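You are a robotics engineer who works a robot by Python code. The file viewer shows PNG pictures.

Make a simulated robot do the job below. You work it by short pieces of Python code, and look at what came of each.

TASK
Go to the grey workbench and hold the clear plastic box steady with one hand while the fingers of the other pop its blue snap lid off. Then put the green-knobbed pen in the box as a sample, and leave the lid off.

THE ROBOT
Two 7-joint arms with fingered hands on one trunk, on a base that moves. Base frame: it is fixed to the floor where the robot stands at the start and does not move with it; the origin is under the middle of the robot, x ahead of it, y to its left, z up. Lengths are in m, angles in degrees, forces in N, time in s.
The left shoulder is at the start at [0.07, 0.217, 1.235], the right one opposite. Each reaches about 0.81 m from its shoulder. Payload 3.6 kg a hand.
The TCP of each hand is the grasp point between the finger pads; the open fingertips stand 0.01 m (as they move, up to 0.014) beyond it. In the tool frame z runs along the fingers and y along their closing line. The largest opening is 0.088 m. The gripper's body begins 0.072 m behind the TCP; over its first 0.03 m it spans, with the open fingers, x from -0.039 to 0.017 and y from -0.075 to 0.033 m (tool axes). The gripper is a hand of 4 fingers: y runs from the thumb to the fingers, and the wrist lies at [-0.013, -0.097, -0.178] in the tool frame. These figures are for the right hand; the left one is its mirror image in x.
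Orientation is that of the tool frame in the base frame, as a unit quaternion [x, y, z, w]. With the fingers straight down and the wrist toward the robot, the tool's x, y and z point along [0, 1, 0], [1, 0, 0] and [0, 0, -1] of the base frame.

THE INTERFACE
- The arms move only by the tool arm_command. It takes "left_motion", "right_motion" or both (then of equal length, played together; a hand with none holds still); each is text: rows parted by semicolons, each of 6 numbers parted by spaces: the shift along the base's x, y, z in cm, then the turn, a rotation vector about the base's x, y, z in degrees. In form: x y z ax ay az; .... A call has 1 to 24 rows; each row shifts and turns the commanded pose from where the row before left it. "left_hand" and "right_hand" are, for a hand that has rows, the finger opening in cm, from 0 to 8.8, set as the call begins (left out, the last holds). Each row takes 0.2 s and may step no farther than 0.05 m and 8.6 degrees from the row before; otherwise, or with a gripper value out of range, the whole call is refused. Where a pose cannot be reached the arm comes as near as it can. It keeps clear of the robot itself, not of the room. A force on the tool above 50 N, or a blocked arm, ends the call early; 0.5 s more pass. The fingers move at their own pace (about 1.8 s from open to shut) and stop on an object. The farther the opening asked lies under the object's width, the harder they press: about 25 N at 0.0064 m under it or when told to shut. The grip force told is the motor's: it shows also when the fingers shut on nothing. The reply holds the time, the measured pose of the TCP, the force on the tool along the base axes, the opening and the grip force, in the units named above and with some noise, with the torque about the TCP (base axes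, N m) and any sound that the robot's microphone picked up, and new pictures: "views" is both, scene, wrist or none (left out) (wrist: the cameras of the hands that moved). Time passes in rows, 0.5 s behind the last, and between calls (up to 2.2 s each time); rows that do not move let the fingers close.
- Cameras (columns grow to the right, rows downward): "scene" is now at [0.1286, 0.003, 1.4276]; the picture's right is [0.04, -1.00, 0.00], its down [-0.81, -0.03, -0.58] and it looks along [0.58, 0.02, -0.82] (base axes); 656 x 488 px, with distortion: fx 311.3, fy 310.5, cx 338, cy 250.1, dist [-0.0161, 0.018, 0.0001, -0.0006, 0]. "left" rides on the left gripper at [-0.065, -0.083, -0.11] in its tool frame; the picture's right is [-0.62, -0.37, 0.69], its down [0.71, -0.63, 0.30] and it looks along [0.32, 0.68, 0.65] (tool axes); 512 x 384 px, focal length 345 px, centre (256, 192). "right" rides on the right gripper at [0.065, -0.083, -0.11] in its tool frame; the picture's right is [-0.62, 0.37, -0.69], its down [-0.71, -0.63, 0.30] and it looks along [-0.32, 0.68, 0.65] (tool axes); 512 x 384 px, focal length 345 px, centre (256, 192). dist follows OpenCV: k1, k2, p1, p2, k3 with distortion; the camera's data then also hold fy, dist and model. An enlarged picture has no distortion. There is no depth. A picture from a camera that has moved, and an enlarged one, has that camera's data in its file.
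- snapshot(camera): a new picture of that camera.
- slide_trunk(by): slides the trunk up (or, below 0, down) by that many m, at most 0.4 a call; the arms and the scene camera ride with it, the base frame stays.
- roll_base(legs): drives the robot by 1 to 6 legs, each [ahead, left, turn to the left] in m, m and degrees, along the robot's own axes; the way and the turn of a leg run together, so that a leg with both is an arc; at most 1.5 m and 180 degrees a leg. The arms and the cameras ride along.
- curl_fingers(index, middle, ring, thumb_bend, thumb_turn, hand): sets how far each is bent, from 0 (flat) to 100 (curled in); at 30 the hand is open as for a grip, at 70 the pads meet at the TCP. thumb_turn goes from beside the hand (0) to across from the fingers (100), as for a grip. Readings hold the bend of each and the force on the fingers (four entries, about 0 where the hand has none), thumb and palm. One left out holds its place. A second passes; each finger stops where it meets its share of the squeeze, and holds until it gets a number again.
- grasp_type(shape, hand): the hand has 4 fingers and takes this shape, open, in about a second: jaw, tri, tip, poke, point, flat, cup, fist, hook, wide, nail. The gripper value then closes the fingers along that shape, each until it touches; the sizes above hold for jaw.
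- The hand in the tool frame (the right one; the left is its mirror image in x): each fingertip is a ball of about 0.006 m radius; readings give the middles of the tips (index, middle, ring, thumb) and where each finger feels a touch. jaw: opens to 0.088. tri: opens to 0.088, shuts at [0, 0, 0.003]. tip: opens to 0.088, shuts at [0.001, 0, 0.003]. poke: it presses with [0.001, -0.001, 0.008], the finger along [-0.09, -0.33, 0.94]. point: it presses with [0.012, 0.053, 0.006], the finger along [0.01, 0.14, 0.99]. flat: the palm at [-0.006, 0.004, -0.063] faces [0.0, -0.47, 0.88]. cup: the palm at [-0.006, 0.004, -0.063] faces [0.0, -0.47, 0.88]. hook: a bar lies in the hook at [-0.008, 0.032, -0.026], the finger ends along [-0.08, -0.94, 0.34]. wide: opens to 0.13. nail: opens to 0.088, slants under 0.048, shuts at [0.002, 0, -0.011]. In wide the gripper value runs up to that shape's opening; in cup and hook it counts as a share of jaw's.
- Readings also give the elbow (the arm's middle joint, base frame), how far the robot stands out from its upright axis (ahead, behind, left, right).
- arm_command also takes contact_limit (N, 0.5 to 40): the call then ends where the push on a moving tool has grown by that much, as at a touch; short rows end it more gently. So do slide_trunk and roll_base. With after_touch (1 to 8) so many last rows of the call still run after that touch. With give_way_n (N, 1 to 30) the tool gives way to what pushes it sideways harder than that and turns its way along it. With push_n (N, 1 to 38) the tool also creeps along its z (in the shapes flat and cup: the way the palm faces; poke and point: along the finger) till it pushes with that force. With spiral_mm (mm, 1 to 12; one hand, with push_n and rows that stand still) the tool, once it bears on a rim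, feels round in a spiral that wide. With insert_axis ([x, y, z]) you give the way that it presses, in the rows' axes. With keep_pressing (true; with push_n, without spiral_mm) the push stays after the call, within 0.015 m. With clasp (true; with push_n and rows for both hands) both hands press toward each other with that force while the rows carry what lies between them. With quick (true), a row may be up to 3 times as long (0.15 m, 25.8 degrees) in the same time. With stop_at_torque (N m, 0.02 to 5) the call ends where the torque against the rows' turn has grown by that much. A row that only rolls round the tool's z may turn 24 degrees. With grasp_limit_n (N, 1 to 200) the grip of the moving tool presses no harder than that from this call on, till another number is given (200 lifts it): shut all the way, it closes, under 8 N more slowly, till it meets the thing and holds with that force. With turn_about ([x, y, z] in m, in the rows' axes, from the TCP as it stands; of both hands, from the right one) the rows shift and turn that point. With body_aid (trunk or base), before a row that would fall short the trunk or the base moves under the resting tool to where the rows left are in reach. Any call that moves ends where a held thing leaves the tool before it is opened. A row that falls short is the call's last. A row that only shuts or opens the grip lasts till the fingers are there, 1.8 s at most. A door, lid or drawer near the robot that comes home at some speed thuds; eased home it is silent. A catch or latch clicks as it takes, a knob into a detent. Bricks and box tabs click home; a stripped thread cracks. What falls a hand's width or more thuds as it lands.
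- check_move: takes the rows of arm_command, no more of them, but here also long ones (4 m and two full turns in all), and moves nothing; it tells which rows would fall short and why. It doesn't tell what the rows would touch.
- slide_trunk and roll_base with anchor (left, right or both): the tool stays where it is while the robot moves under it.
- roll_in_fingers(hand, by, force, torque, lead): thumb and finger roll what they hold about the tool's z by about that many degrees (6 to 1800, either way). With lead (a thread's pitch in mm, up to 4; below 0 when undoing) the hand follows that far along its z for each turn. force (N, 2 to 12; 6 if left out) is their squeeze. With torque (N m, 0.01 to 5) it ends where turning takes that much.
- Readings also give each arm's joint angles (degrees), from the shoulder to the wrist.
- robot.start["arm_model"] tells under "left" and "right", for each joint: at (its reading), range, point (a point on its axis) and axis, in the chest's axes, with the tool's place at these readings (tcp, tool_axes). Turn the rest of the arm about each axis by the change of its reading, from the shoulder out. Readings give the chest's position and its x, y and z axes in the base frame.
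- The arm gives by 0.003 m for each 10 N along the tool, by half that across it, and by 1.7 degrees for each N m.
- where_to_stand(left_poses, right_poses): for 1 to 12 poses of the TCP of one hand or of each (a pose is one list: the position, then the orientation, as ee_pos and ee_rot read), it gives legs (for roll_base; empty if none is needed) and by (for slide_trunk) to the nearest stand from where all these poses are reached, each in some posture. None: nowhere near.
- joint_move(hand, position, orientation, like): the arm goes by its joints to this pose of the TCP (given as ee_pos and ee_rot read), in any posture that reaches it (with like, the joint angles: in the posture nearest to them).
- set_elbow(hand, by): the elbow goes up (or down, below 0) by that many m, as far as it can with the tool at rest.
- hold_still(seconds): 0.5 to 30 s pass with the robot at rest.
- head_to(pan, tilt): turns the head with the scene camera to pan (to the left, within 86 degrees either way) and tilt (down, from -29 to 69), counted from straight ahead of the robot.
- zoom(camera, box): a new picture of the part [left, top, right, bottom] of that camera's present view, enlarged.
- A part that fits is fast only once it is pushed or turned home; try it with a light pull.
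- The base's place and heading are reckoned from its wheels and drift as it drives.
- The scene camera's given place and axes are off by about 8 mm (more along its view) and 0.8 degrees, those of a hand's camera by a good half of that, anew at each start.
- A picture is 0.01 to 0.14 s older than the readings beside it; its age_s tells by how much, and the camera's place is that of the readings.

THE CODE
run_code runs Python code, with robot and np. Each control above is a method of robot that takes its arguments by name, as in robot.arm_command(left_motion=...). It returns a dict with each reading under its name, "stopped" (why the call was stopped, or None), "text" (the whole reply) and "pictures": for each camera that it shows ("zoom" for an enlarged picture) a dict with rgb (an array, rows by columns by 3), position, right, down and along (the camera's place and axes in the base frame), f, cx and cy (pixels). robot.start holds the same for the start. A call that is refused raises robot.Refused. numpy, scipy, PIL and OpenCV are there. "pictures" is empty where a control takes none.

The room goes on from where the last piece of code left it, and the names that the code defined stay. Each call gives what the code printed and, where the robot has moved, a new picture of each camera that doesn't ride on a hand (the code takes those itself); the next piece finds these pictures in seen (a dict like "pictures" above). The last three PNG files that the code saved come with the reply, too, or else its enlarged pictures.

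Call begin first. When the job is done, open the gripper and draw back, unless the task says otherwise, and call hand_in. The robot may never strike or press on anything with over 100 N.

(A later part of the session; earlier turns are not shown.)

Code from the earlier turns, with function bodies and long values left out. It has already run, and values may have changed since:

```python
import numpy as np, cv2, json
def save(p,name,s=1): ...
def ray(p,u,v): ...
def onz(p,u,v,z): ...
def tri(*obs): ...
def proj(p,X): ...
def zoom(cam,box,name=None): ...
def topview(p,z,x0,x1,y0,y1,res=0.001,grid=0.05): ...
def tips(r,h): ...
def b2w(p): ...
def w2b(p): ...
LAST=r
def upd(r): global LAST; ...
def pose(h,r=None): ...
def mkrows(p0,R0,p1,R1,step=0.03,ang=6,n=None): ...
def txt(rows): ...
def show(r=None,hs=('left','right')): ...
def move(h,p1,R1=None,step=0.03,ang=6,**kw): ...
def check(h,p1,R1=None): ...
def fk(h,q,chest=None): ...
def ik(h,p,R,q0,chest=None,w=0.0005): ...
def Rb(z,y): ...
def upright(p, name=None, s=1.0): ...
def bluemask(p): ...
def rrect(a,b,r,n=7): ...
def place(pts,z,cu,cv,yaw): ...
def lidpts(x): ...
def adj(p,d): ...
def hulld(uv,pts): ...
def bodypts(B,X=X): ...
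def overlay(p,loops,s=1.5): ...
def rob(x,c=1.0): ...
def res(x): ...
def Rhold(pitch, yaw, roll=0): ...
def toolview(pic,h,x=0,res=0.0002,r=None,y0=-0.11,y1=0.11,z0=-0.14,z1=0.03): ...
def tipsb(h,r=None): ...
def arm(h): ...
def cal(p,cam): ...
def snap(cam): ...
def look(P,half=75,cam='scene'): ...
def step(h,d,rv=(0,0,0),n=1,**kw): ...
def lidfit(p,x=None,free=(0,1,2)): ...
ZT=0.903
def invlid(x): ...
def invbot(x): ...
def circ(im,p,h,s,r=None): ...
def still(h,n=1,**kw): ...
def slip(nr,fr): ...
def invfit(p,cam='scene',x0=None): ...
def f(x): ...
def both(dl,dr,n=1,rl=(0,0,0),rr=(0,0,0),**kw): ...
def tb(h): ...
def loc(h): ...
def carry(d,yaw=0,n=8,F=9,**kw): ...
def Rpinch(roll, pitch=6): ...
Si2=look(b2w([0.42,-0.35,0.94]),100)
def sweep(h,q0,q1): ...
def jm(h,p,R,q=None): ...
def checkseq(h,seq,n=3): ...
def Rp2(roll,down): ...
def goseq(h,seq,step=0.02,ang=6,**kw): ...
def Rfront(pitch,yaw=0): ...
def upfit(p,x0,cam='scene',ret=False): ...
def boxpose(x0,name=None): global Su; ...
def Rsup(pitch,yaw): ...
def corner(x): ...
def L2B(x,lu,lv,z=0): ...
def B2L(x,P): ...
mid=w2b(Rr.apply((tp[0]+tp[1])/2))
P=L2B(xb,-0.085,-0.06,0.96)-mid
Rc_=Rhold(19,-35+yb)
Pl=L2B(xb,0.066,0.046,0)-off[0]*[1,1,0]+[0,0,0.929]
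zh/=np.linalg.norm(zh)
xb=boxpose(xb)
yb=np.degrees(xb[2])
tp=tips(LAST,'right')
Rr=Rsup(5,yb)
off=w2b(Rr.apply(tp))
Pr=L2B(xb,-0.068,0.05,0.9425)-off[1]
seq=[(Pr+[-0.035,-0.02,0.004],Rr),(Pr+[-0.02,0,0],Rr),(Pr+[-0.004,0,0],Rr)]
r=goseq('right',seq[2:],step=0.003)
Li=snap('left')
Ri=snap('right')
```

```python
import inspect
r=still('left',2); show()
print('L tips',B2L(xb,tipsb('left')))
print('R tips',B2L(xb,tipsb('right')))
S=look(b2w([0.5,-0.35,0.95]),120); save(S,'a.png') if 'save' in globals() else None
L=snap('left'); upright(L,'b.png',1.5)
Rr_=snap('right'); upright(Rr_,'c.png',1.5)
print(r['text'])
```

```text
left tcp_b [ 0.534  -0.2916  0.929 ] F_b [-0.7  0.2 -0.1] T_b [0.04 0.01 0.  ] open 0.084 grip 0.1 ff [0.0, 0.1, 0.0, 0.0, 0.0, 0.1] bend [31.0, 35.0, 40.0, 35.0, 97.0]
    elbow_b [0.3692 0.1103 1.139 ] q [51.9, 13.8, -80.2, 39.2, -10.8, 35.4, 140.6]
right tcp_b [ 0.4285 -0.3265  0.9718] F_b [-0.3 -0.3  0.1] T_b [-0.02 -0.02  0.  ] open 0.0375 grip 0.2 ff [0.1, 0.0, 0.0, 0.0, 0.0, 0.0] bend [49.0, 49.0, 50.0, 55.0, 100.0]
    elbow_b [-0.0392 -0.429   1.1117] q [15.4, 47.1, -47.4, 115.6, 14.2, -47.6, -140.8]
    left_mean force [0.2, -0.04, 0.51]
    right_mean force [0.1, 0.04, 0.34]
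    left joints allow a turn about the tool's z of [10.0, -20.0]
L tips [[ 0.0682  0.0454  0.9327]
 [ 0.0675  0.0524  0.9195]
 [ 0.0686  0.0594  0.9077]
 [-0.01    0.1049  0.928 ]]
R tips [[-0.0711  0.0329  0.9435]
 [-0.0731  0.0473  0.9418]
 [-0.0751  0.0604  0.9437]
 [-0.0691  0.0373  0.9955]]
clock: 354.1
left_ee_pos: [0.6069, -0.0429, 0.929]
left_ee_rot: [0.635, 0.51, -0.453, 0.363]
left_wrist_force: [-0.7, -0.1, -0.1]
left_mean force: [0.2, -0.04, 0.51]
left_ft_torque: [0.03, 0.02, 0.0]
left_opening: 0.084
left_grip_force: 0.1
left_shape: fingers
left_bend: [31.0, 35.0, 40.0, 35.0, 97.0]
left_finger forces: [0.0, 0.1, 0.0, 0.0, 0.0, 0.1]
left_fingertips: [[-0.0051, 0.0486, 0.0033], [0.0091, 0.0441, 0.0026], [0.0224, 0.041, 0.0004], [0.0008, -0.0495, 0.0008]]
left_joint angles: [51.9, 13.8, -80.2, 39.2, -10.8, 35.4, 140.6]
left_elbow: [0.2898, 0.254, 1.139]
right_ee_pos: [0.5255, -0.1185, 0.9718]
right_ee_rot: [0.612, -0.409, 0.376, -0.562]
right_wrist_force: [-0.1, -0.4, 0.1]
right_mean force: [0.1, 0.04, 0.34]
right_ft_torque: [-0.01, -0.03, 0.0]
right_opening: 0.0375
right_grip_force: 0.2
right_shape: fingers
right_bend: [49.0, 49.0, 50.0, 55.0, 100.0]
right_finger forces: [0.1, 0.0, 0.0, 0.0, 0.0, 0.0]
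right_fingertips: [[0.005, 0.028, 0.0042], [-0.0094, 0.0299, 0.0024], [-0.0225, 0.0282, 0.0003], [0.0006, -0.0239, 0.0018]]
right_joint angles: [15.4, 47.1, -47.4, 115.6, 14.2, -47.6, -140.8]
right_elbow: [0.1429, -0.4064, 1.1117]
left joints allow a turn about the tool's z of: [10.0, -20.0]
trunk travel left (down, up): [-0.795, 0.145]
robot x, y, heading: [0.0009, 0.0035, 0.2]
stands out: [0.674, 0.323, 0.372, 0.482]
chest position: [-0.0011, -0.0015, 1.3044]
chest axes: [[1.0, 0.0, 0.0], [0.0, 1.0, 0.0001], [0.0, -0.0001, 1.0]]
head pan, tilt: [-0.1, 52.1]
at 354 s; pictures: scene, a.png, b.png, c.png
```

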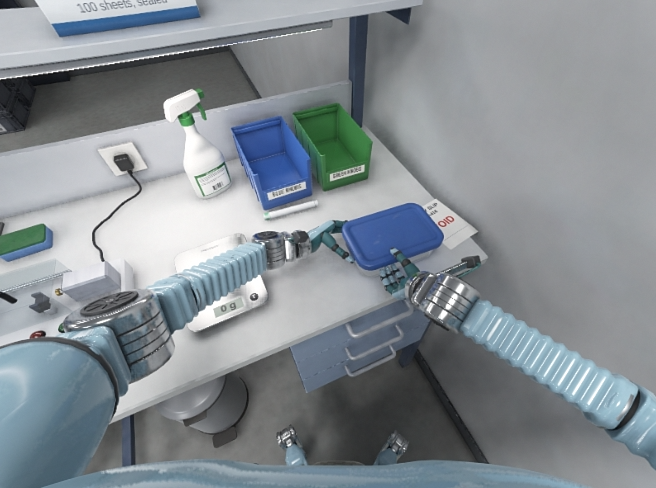

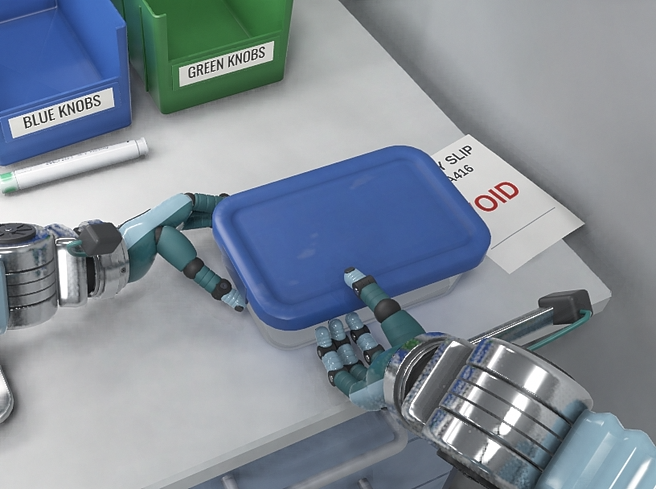

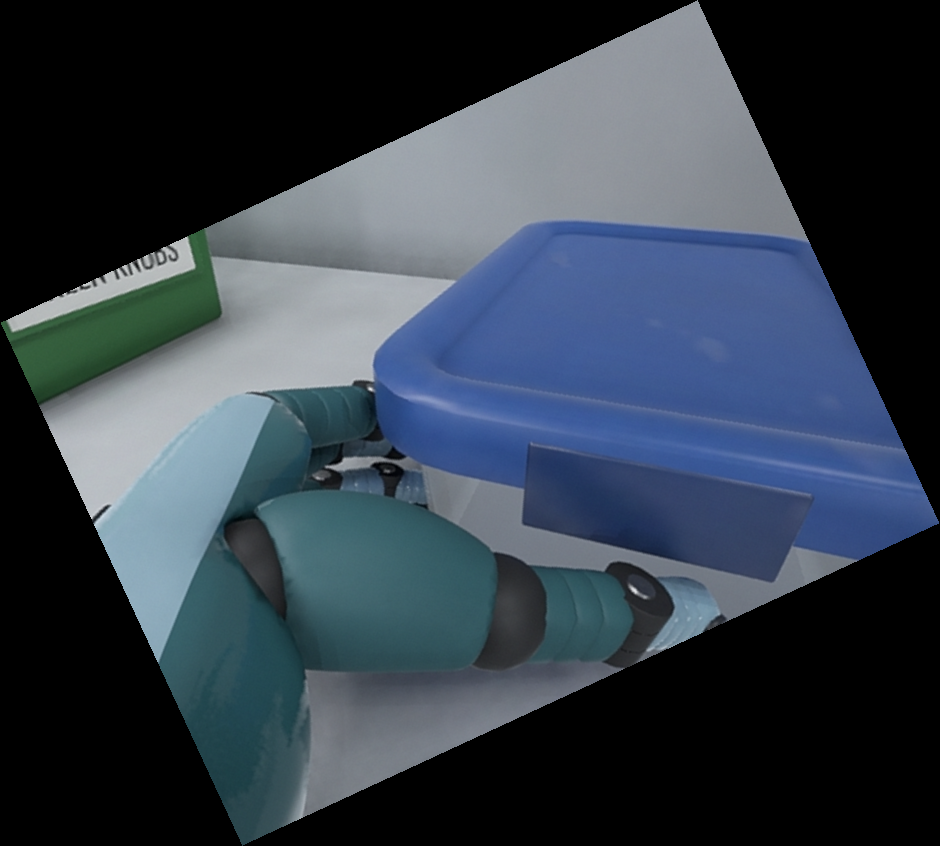

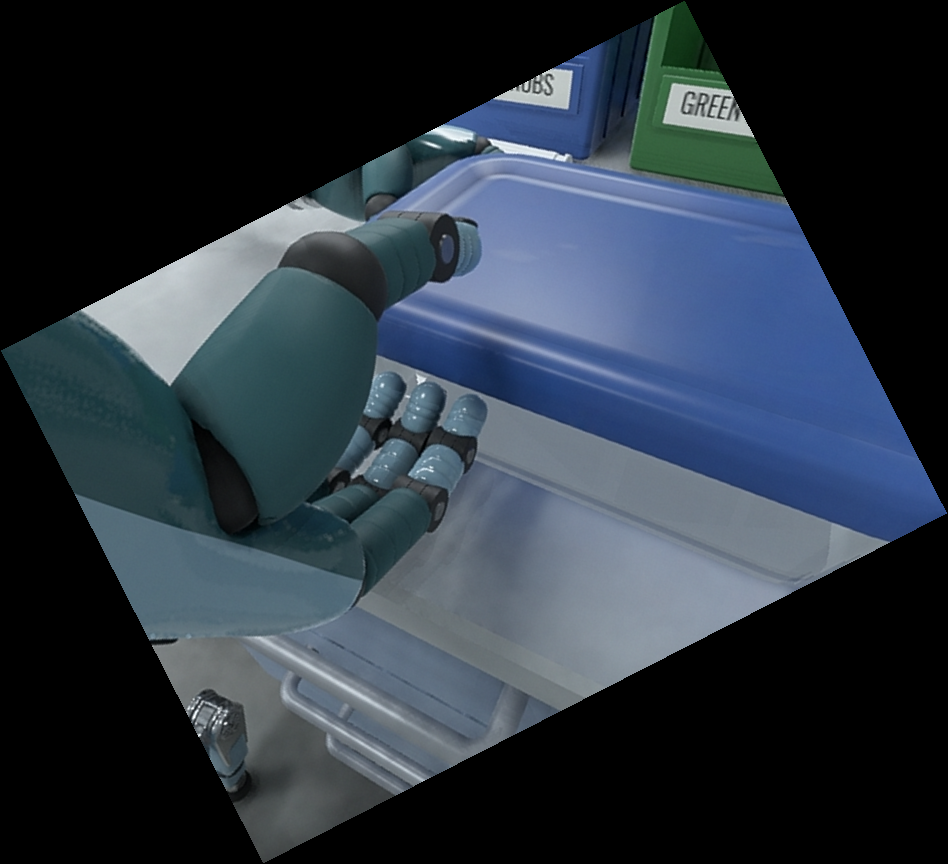

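```python
def rep(tag=''):
    r=LAST
    print(tag,'t',r['clock'],'stop',r.get('stopped'),'| L F',w2b(r['left_wrist_force']).round(1),'ff',r['left_finger forces'],'| R F',w2b(r['right_wrist_force']).round(1),'ff',r['right_finger forces'],'bend',r['right_bend'])
    for k in r:
        if 'sound' in k or 'heard' in k: print('   SOUND',k,r[k])
yb=xb[2]; lu_=np.array([np.cos(yb),np.sin(yb),0]); lv_=np.array([-np.sin(yb),np.cos(yb),0])
step('left',-lv_*0.004,n=4); rep('L seat')
print(B2L(xb,tipsb('left')))
p,R=pose('right'); tp=p+R.apply(tips(LAST,'right')[0])
step('right',[0,0,0],rv=(0,0,-3),n=2,turn_about=[float(x) for x in tp-p]); rep('R yaw')
print(B2L(xb,tipsb('right')))
for i in range(4):
    step('right',lu_*0.0012,n=1); rep('R in'); print(B2L(xb,tipsb('right'))[:3,0])
```

```text
L seat t 355.1 stop None | L F [ 0.7 -0.1  0.6] ff [0.0, 0.1, 0.0, 0.0, 0.3, 0.0] | R F [-0.3  0.3  0.8] ff [0.1, 0.0, 0.0, 0.0, 0.0, 0.1] bend [49.0, 49.0, 50.0, 55.0, 100.0]
[[ 0.0669  0.0426  0.9332]
 [ 0.0663  0.0496  0.92  ]
 [ 0.0674  0.0566  0.9082]
 [-0.0111  0.1022  0.9283]]
R yaw t 356.0 stop None | L F [-0.3 -0.1 -0.1] ff [0.1, 0.1, 0.1, 0.1, 0.3, 0.1] | R F [0.7 0.  0.2] ff [0.0, 0.1, 0.0, 0.0, 0.1, 0.0] bend [49.0, 49.0, 50.0, 55.0, 100.0]
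[[-0.0708  0.0331  0.9439]
 [-0.072   0.0476  0.9422]
 [-0.0733  0.0608  0.9441]
 [-0.0685  0.0374  0.9959]]
R in t 356.6 stop None | L F [ 0.2  0.5 -0.7] ff [0.0, 0.0, 0.0, 0.0, 0.0, 0.0] | R F [ 0.4 -0.2 -0.9] ff [0.1, 0.0, 0.0, 0.0, 0.0, 0.1] bend [49.0, 49.0, 50.0, 55.0, 100.0]
[-0.0687 -0.0699 -0.0711]
R in t 356.9 stop None | L F [ 0.1 -0.3  1.2] ff [0.1, 0.1, 0.1, 0.0, 0.1, 0.0] | R F [ 0.4 -1.3 -0.3] ff [0.0, 0.1, 0.0, 0.1, 0.0, 0.0] bend [49.0, 49.0, 50.0, 55.0, 100.0]
[-0.0687 -0.0699 -0.0712]
R in t 357.5 stop None | L F [-0.   0.4  0.5] ff [0.1, 0.0, 0.1, 0.0, 0.0, 0.0] | R F [ 0.1  0.  -0.4] ff [0.0, 0.0, 0.0, 0.1, 0.0, 0.0] bend [49.0, 49.0, 50.0, 55.0, 100.0]
[-0.0671 -0.0683 -0.0695]
R in t 358.2 stop None | L F [-0.3 -0.5 -0.4] ff [0.1, 0.1, 0.1, 0.0, 0.1, 0.1] | R F [ 0.  -0.1  0.9] ff [0.0, 0.3, 0.1, 0.0, 0.1, 0.1] bend [49.0, 49.0, 50.0, 55.0, 100.0]
[-0.0643 -0.0655 -0.0667]
at 358 s; pictures: scene
```

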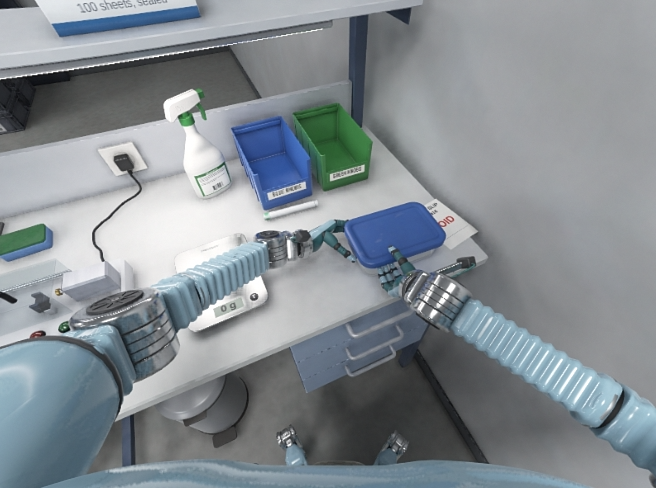

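```python
xb2=boxpose(xb,'a.png')
print('L tips',B2L(xb2,tipsb('left')))
print('R tips',B2L(xb2,tipsb('right')))
print(LAST['text'])
upright(snap('left'),'b.png',1.5);upright(snap('right'),'c.png',1.5)
```

```text
box [ 0.5003 -0.3735] yaw -2.8 res 0.31
L tips [[ 0.0659  0.049   0.9331]
 [ 0.0651  0.0559  0.9199]
 [ 0.0662  0.063   0.9081]
 [-0.013   0.1077  0.9284]]
R tips [[-0.0653  0.0407  0.945 ]
 [-0.0666  0.0552  0.9433]
 [-0.068   0.0684  0.9452]
 [-0.0632  0.045   0.997 ]]
clock: 358.2
left_ee_pos: [0.6069, -0.0462, 0.9294]
left_ee_rot: [0.635, 0.51, -0.453, 0.363]
left_wrist_force: [-0.1, -0.6, -0.4]
left_ft_torque: [-0.02, 0.01, -0.02]
left_opening: 0.0838
left_grip_force: 0.1
left_shape: fingers
left_bend: [31.0, 35.0, 40.0, 33.0, 97.0]
left_finger forces: [0.1, 0.1, 0.1, 0.0, 0.1, 0.1]
left_fingertips: [[-0.0051, 0.0486, 0.0033], [0.0091, 0.0441, 0.0026], [0.0224, 0.041, 0.0004], [0.0008, -0.0496, 0.001]]
left_joint angles: [52.2, 12.5, -80.2, 37.4, -10.8, 35.9, 140.6]
left_elbow: [0.2909, 0.2524, 1.1396]
right_ee_pos: [0.5312, -0.1137, 0.9733]
right_ee_rot: [0.6, -0.427, 0.392, -0.552]
right_wrist_force: [0.1, -0.1, 0.9]
right_ft_torque: [0.02, -0.01, -0.01]
right_opening: 0.0375
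right_grip_force: 0.2
right_shape: fingers
right_bend: [49.0, 49.0, 50.0, 55.0, 100.0]
right_finger forces: [0.0, 0.3, 0.1, 0.0, 0.1, 0.1]
right_fingertips: [[0.005, 0.028, 0.0042], [-0.0094, 0.0299, 0.0024], [-0.0225, 0.0282, 0.0003], [0.0006, -0.0239, 0.0018]]
right_joint angles: [15.4, 44.1, -47.3, 114.8, 10.8, -50.8, -138.1]
right_elbow: [0.1495, -0.3981, 1.1052]
right joints allow a turn about the tool's z of: [50.0, -140.0]
trunk travel left (down, up): [-0.795, 0.145]
robot x, y, heading: [0.0009, 0.0035, 0.2]
stands out: [0.677, 0.323, 0.372, 0.471]
chest position: [-0.0012, -0.0014, 1.3044]
chest axes: [[1.0, 0.0, 0.0], [0.0, 1.0, 0.0], [0.0, 0.0, 1.0]]
head pan, tilt: [-0.1, 52.1]
at 358 s; pictures: a.png, b.png, c.png
```

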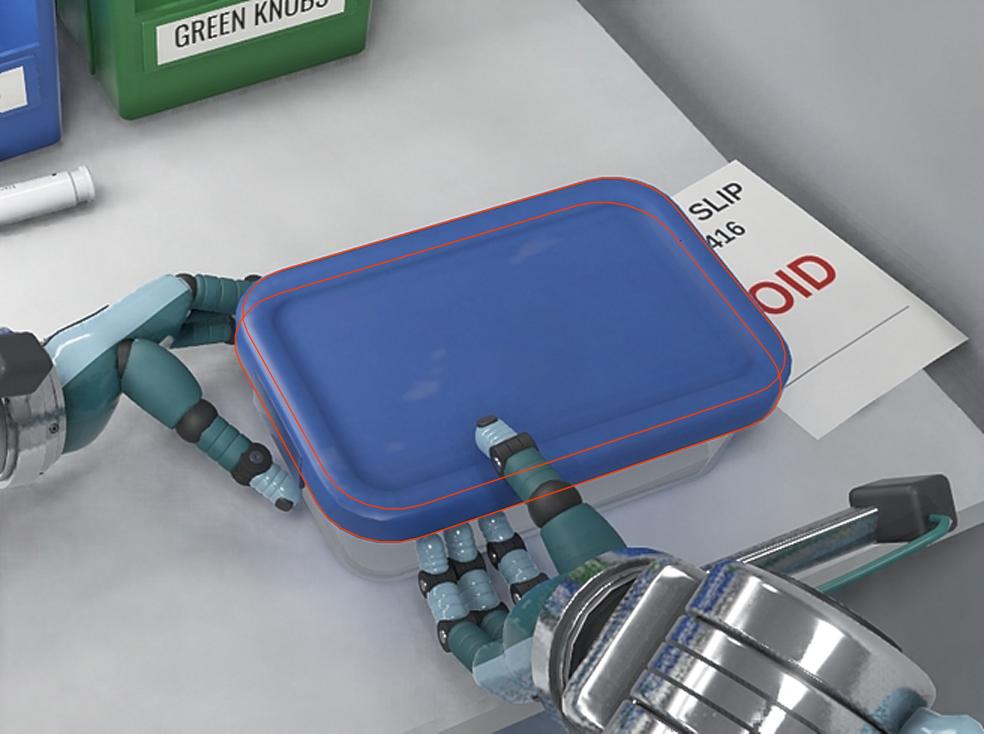

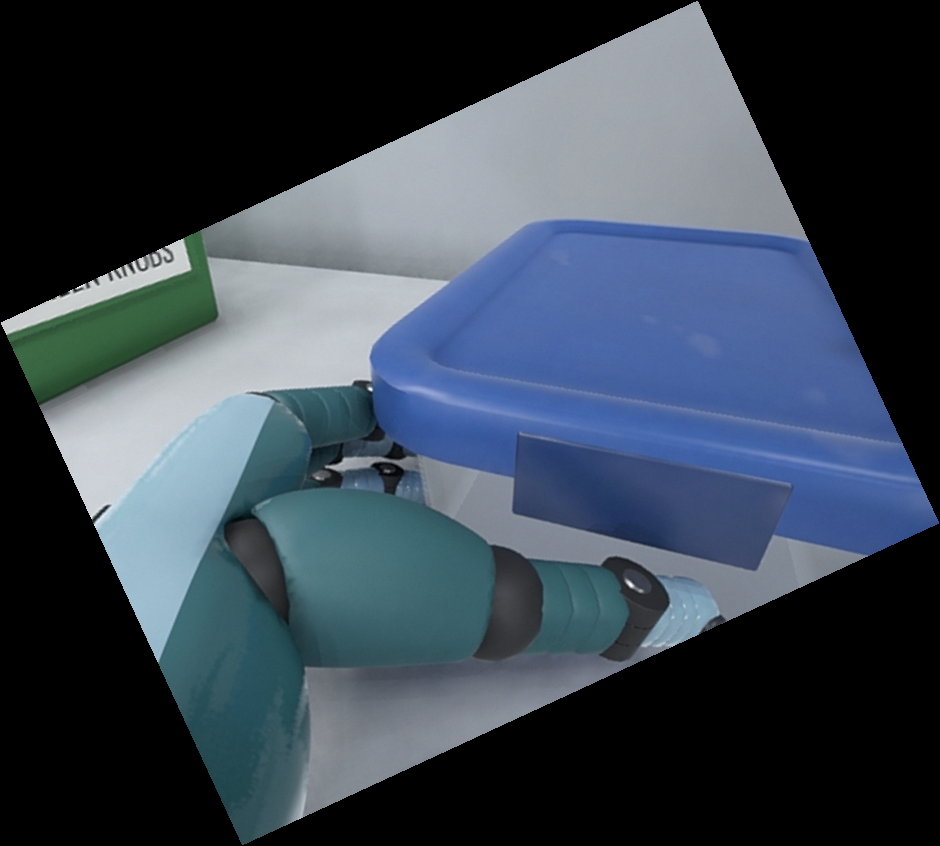

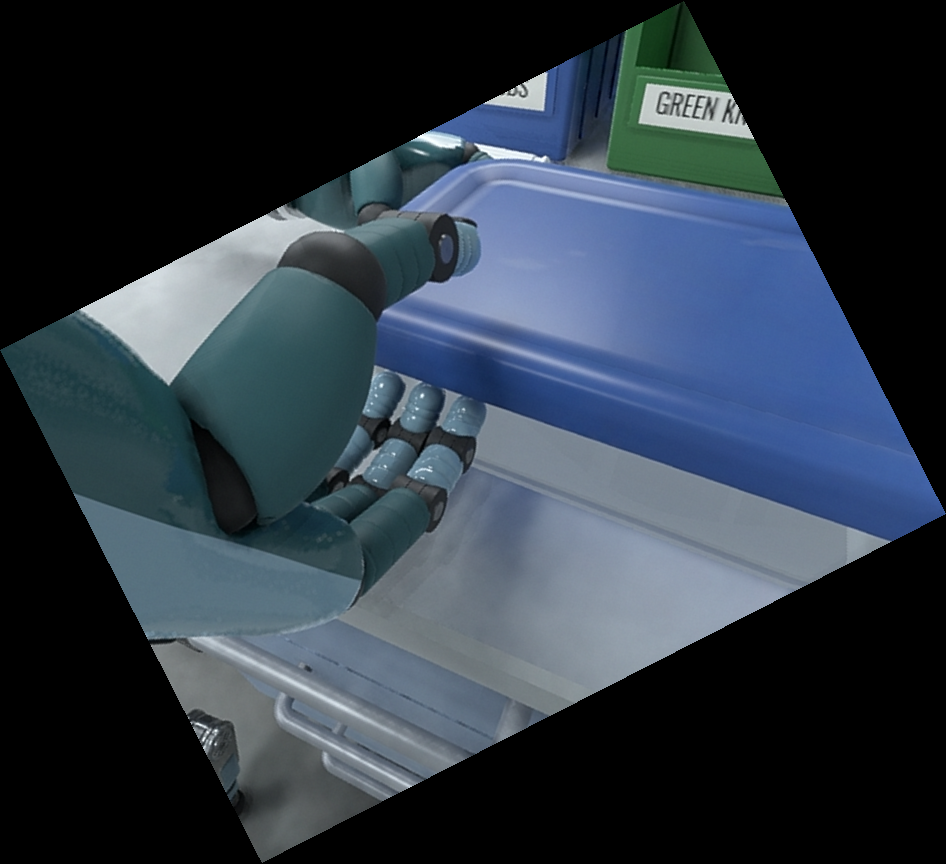

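```python
xb=xb2
yb=xb[2]; lu_=np.array([np.cos(yb),np.sin(yb),0]); lv_=np.array([-np.sin(yb),np.cos(yb),0])
for i in range(4):
    step('right',lu_*0.0015,n=1); rep('R in'); print('   ',B2L(xb,tipsb('right'))[:3,0],B2L(xb,tipsb('left'))[:3,0],LAST['left_bend'])
    if max(LAST['right_finger forces'])>5: break
print(LAST['text'])
xb2=boxpose(xb,'a.png');upright(snap('right'),'c.png',1.5)
```

```text
R in t 358.9 stop None | L F [ 0.9  0.8 -0.6] ff [0.2, 0.3, 0.0, 0.0, 0.1, 0.0] | R F [-1.   0.5  0.2] ff [0.1, 0.8, 0.0, 0.0, 0.0, 0.1] bend [49.0, 49.0, 50.0, 53.0, 100.0]
    [-0.0652 -0.0665 -0.0679] [0.066  0.0659 0.0663] [31.0, 35.0, 40.0, 33.0, 97.0]
R in t 359.6 stop None | L F [2.2 0.5 0. ] ff [0.7, 0.6, 0.1, 0.0, 0.0, 0.1] | R F [-1.6  0.7 -0.9] ff [0.0, 1.5, 0.0, 0.0, 0.0, 0.0] bend [49.0, 49.0, 50.0, 53.0, 100.0]
    [-0.0653 -0.0655 -0.068 ] [0.068  0.0682 0.0677] [32.0, 35.0, 40.0, 33.0, 97.0]
R in t 360.3 stop None | L F [ 4.2 -1.1 -0.2] ff [3.8, 0.7, 0.0, 0.0, 0.0, 0.0] | R F [-4.9  0.7  0.3] ff [0.1, 4.6, 0.1, 0.1, 0.1, 0.0] bend [49.0, 49.0, 50.0, 53.0, 100.0]
    [-0.0654 -0.0643 -0.0682] [0.0667 0.0667 0.0681] [32.0, 35.0, 40.0, 33.0, 97.0]
R in t 361.0 stop None | L F [3.2 0.3 0.3] ff [3.4, 0.4, 0.0, 0.0, 0.1, 0.0] | R F [-4.3  0.7 -0.5] ff [0.0, 3.6, 0.1, 0.0, 0.0, 0.0] bend [49.0, 49.0, 50.0, 53.0, 100.0]
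    [-0.064  -0.0649 -0.0655] [0.0668 0.0671 0.0675] [32.0, 35.0, 40.0, 33.0, 97.0]
clock: 361.0
left_ee_pos: [0.6081, -0.0459, 0.93]
left_ee_rot: [0.635, 0.511, -0.452, 0.364]
left_wrist_force: [2.8, 1.6, 0.3]
left_ft_torque: [0.01, 0.03, 0.09]
left_opening: 0.0832
left_grip_force: 1.5
left_shape: fingers
left_bend: [32.0, 35.0, 40.0, 33.0, 97.0]
left_finger forces: [3.4, 0.4, 0.0, 0.0, 0.1, 0.0]
left_fingertips: [[-0.0049, 0.0476, 0.0024], [0.009, 0.045, 0.0027], [0.0224, 0.041, 0.0004], [0.0008, -0.0496, 0.001]]
left_touch: [[-0.0067, 0.0442, 0.0051], [0.0076, 0.0405, 0.0056], -, -]
left_joint angles: [52.2, 12.5, -80.1, 37.3, -10.8, 35.7, 140.6]
left_elbow: [0.2897, 0.2473, 1.1391]
right_ee_pos: [0.5336, -0.1123, 0.9732]
right_ee_rot: [0.602, -0.427, 0.39, -0.55]
right_wrist_force: [-4.2, -1.2, -0.5]
right_ft_torque: [-0.05, 0.12, 0.07]
right_opening: 0.0382
right_grip_force: 1.7
right_shape: fingers
right_bend: [49.0, 49.0, 50.0, 53.0, 100.0]
right_finger forces: [0.0, 3.6, 0.1, 0.0, 0.0, 0.0]
right_fingertips: [[0.0049, 0.0288, 0.003], [-0.0099, 0.0306, 0.0016], [-0.0225, 0.0282, 0.0003], [0.0006, -0.0239, 0.0018]]
right_touch: [-, [-0.0127, 0.0291, 0.0096], -, -]
right_joint angles: [16.4, 43.5, -47.6, 114.0, 11.4, -51.1, -138.6]
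right_elbow: [0.149, -0.3924, 1.1011]
right joints allow a turn about the tool's z of: [50.0, -140.0]
trunk travel left (down, up): [-0.795, 0.145]
robot x, y, heading: [0.0009, 0.0035, 0.2]
stands out: [0.678, 0.323, 0.372, 0.469]
chest position: [-0.0012, -0.0015, 1.3044]
chest axes: [[1.0, 0.0, 0.0], [0.0, 1.0, 0.0001], [0.0, -0.0001, 1.0]]
head pan, tilt: [-0.1, 52.1]
box [ 0.5038 -0.3738] yaw -2.3 res 0.36
at 362 s; pictures: scene, a.png, c.png
```

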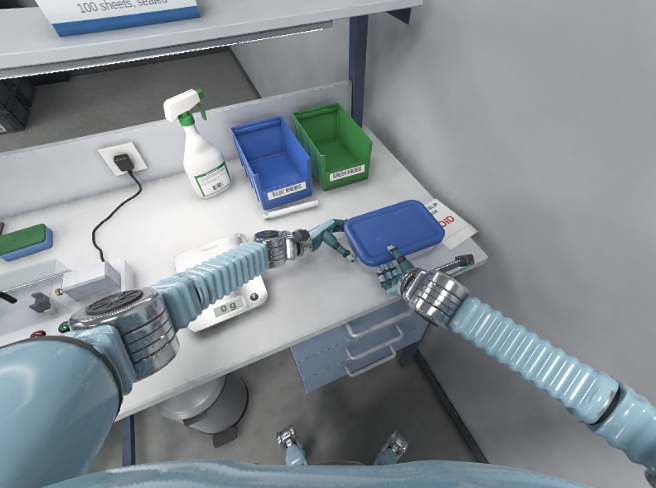

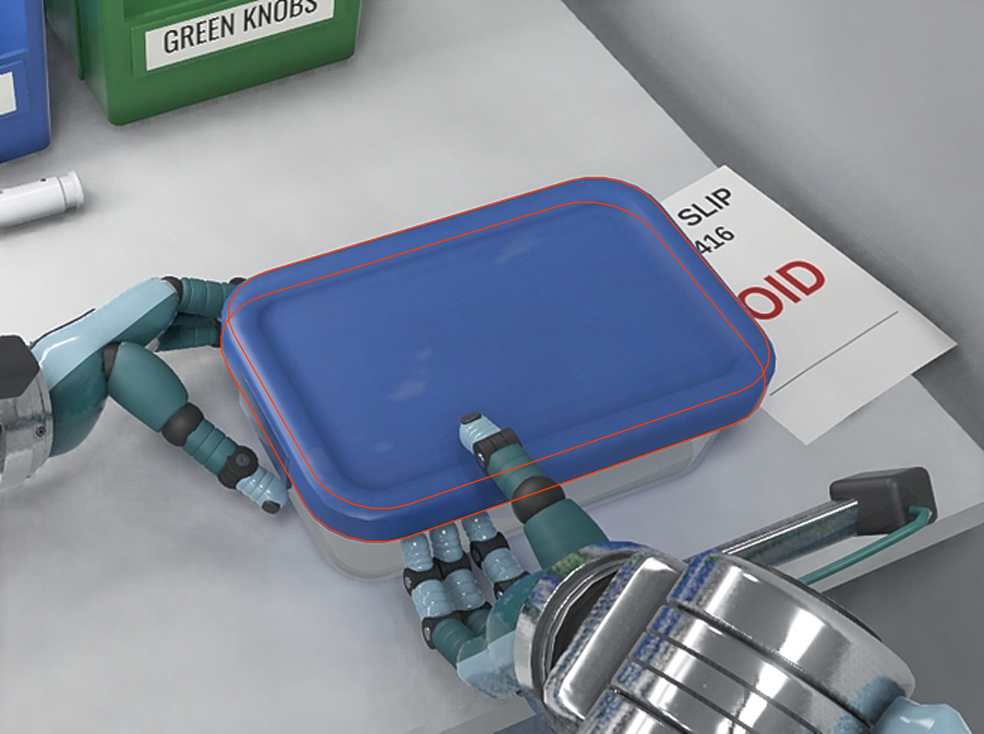

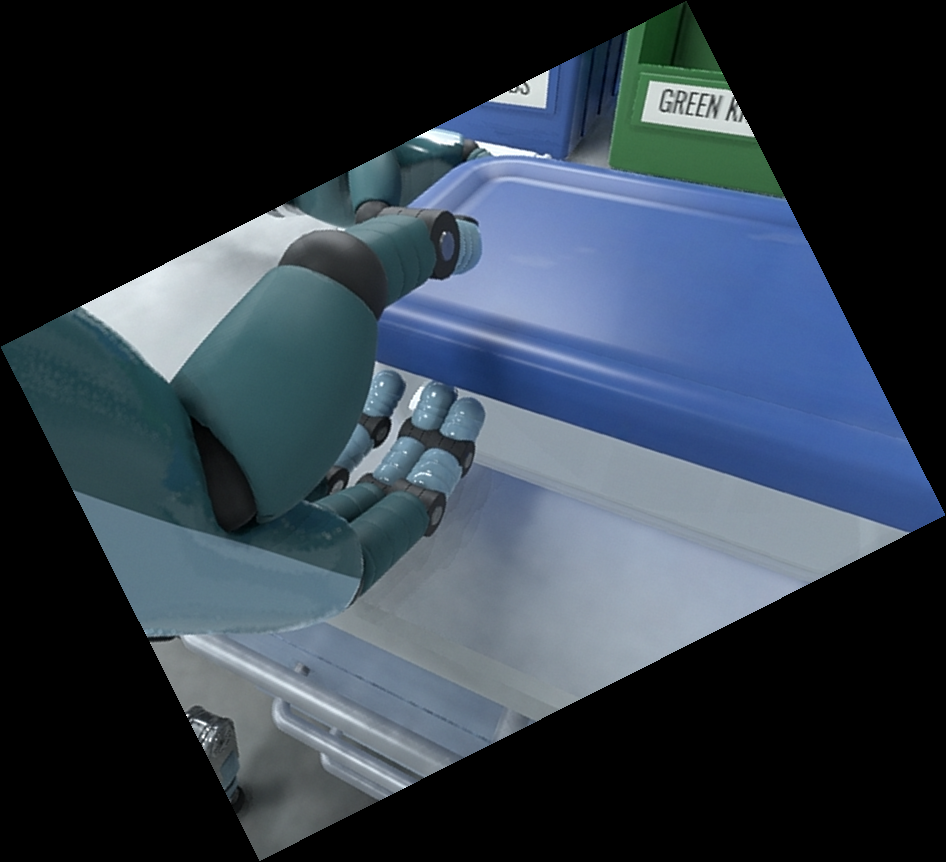

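```python
for i in range(4):
    step('right',lu_*0.0015,n=1); still('right',1); rep('R in'); print('   ',tips(LAST,'right')[:3].tolist(),LAST.get('right_touch'),tb('right'),tb('left'))
    if -w2b(LAST['right_wrist_force'])[0]>13: break
print(LAST['text'])
xb2=boxpose(xb,'a.png');upright(snap('right'),'c.png',1.5);upright(snap('left'),'b.png',1.5)
```

```text
R in t 363.4 stop None | L F [ 4.3 -0.7 -0.4] ff [3.9, 1.2, 0.1, 0.1, 0.0, 0.0] | R F [-5.2  0.6  0.1] ff [0.0, 5.4, 0.0, 0.1, 0.1, 0.1] bend [49.0, 41.0, 50.0, 53.0, 100.0]
    [[0.0056, 0.0299, 0.0028], [-0.0129, 0.0382, 0.0017], [-0.0224, 0.0274, 0.0001]] [None, [-0.0169, 0.0382, 0.0097], None, None] [ 0.4409 -0.3242  0.9711] [ 0.5336 -0.2949  0.9311]
R in t 364.9 stop None | L F [ 5.  -0.5 -0.1] ff [1.7, 3.8, 0.6, 0.1, 0.0, 0.0] | R F [-6.2  0.6 -1. ] ff [0.1, 6.2, 0.1, 0.0, 0.0, 0.0] bend [49.0, 43.0, 50.0, 53.0, 100.0]
    [[0.0045, 0.0287, 0.0034], [-0.008, 0.0351, 0.0033], [-0.0224, 0.0274, 0.0001]] [None, [-0.0118, 0.0353, 0.0117], None, None] [ 0.4417 -0.3236  0.9717] [ 0.5335 -0.2948  0.9307]
R in t 366.3 stop None | L F [ 6.5 -0.8 -0.5] ff [0.0, 3.4, 2.6, 0.1, 0.0, 0.1] | R F [-6.   0.2 -0.2] ff [0.0, 6.0, 0.1, 0.0, 0.0, 0.1] bend [49.0, 42.0, 50.0, 51.0, 100.0]
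    [[0.0066, 0.0289, 0.0034], [-0.0069, 0.0362, 0.0053], [-0.0224, 0.0274, 0.0001]] [None, [-0.0111, 0.037, 0.0109], None, None] [ 0.4443 -0.3249  0.9718] [ 0.5349 -0.2945  0.9295]
R in t 367.7 stop None | L F [ 7.9  0.5 -0.8] ff [5.2, 4.9, 0.2, 0.0, 0.0, 0.0] | R F [-8.8  0.7 -0.2] ff [0.0, 8.2, 0.1, 0.0, 0.0, 0.1] bend [49.0, 41.0, 50.0, 51.0, 100.0]
    [[0.0066, 0.0289, 0.0034], [-0.0076, 0.037, 0.0039], [-0.0224, 0.0274, 0.0001]] [None, [-0.01, 0.0394, 0.0111], None, None] [ 0.4436 -0.3244  0.9703] [ 0.537  -0.2945  0.9299]
clock: 367.7
left_ee_pos: [0.6108, -0.0442, 0.9299]
left_ee_rot: [0.634, 0.513, -0.45, 0.365]
left_wrist_force: [7.0, 3.7, -0.8]
left_mean force: [7.19, 2.36, -0.48]
left_ft_torque: [0.01, -0.01, 0.24]
left_opening: 0.0833
left_grip_force: 5.2
left_shape: fingers
left_bend: [32.0, 35.0, 40.0, 33.0, 97.0]
left_finger forces: [5.2, 4.9, 0.2, 0.0, 0.0, 0.0]
left_fingertips: [[-0.0013, 0.0476, 0.0018], [0.0076, 0.0444, 0.0018], [0.0232, 0.0398, -0.0001], [0.0008, -0.0496, 0.001]]
left_touch: [[-0.0008, 0.0453, 0.0049], [0.0057, 0.0431, 0.0026], -, -]
left_joint angles: [52.2, 12.6, -80.0, 37.2, -10.7, 35.5, 140.5]
left_elbow: [0.2939, 0.2508, 1.1376]
right_ee_pos: [0.5384, -0.1103, 0.9703]
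right_ee_rot: [0.605, -0.428, 0.388, -0.548]
right_wrist_force: [-8.3, -3.0, -0.2]
right_mean force: [-7.22, -2.59, -0.29]
right_ft_torque: [-0.12, 0.27, 0.08]
right_opening: 0.0384
right_grip_force: 3.6
right_shape: fingers
right_bend: [49.0, 41.0, 50.0, 51.0, 100.0]
right_finger forces: [0.0, 8.2, 0.1, 0.0, 0.0, 0.1]
right_fingertips: [[0.0066, 0.0289, 0.0034], [-0.0076, 0.037, 0.0039], [-0.0224, 0.0274, 0.0001], [0.0007, -0.024, 0.0031]]
right_touch: [-, [-0.01, 0.0394, 0.0111], -, -]
right_joint angles: [17.4, 42.8, -48.0, 112.9, 12.3, -51.3, -139.3]
right_elbow: [0.1543, -0.3915, 1.1022]
right joints allow a turn about the tool's z of: [50.0, -140.0]
trunk travel left (down, up): [-0.795, 0.145]
robot x, y, heading: [0.0009, 0.0035, 0.2]
stands out: [0.681, 0.323, 0.372, 0.466]
chest position: [-0.0009, -0.0014, 1.3044]
chest axes: [[1.0, 0.0, -0.0002], [0.0, 1.0, 0.0], [0.0002, 0.0, 1.0]]
head pan, tilt: [-0.1, 52.1]
box [ 0.5131 -0.3821] yaw 1.0 res 0.27
at 368 s; pictures: scene, a.png, c.png, b.png
```

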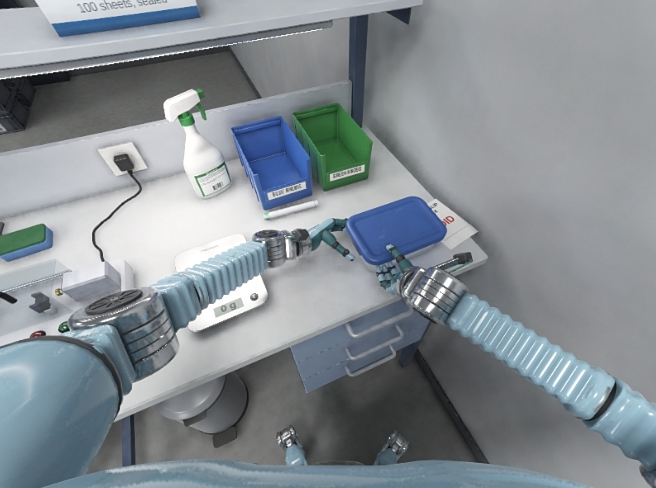

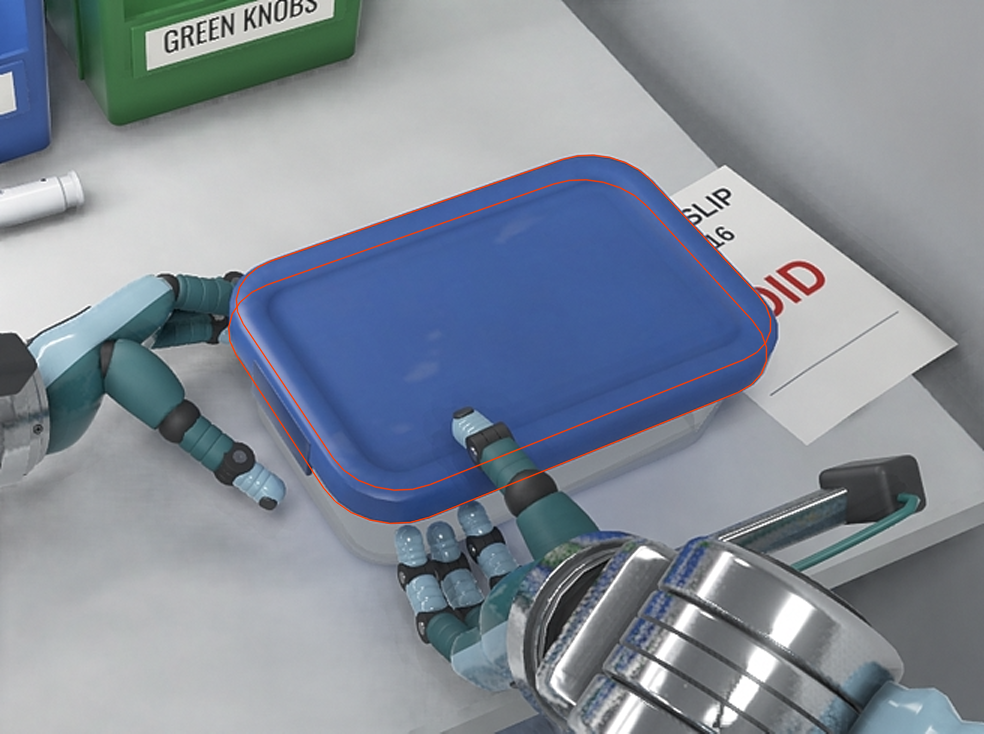

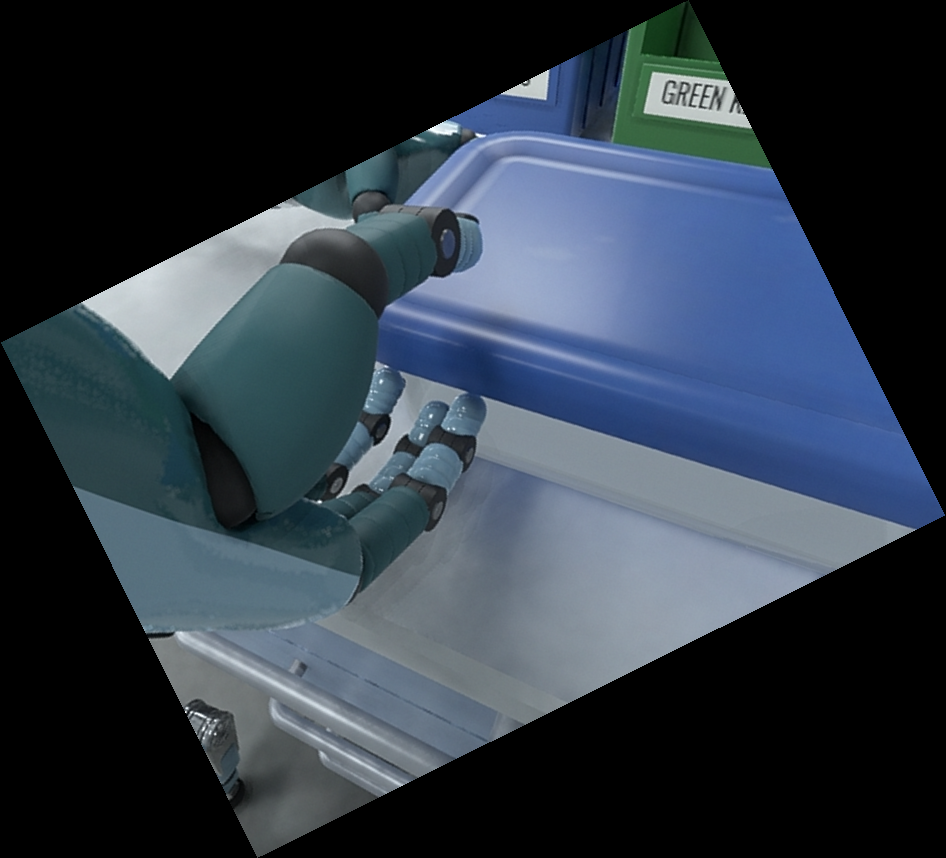

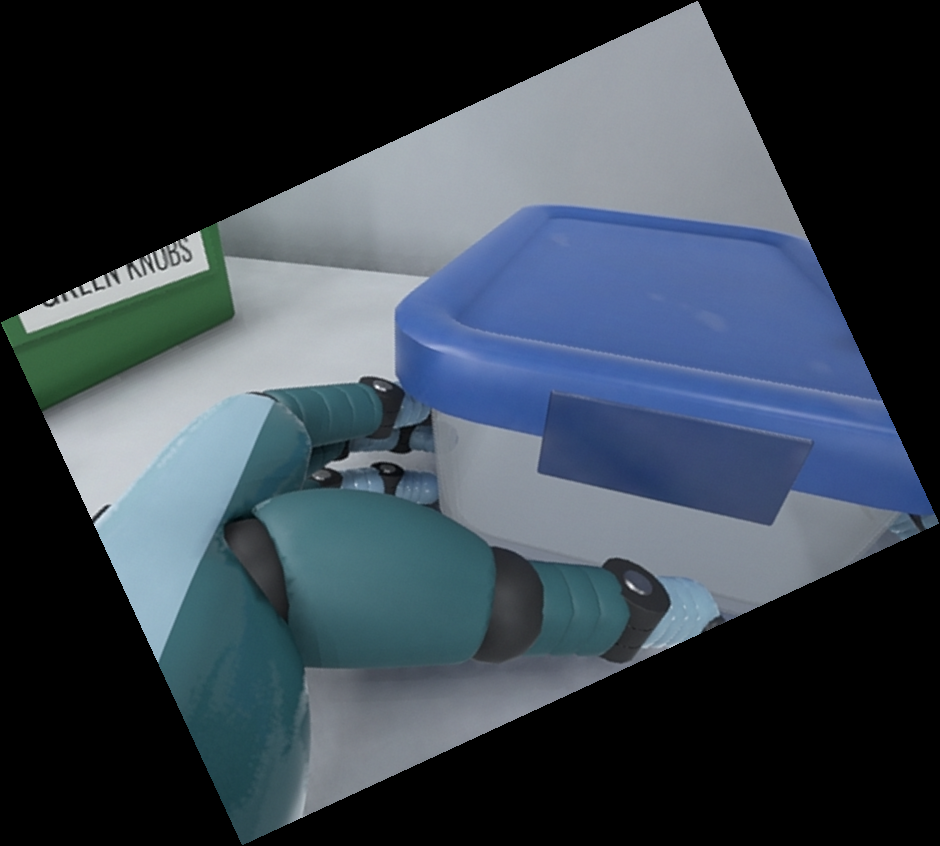

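```python
step('right',-lu_*0.012+np.array([0,0,-0.002]),n=6); rep('R out')
still('right',2); rep()
xb=boxpose(xb2,'a.png');upright(snap('right'),'c.png',1.5);upright(snap('left'),'b.png',1.5)
print('L tips',B2L(xb,tipsb('left')))
print('R tips',B2L(xb,tipsb('right')))
```

```text
R out t 369.8 stop None | L F [ 0.5 -0.2 -0.9] ff [0.5, 0.0, 0.0, 0.0, 0.1, 0.1] | R F [-0.7  0.7 -0.5] ff [0.0, 0.3, 0.0, 0.0, 0.0, 0.1] bend [49.0, 41.0, 50.0, 51.0, 100.0]
 t 370.9 stop None | L F [-0.4  0.1 -0.1] ff [0.1, 0.3, 0.1, 0.0, 0.0, 0.1] | R F [-1.  -0.1  0.6] ff [0.1, 0.9, 0.0, 0.1, 0.0, 0.0] bend [51.0, 38.0, 50.0, 51.0, 100.0]
box [ 0.5046 -0.3837] yaw 1.3 res 0.47
L tips [[ 0.0664  0.0524  0.934 ]
 [ 0.0642  0.0584  0.9196]
 [ 0.0648  0.0682  0.9076]
 [-0.0097  0.1169  0.9287]]
R tips [[-0.0708  0.0535  0.9438]
 [-0.0657  0.0583  0.9335]
 [-0.0704  0.0825  0.9442]
 [-0.0655  0.0586  0.9951]]
at 371 s; pictures: scene, a.png, c.png, b.png
```

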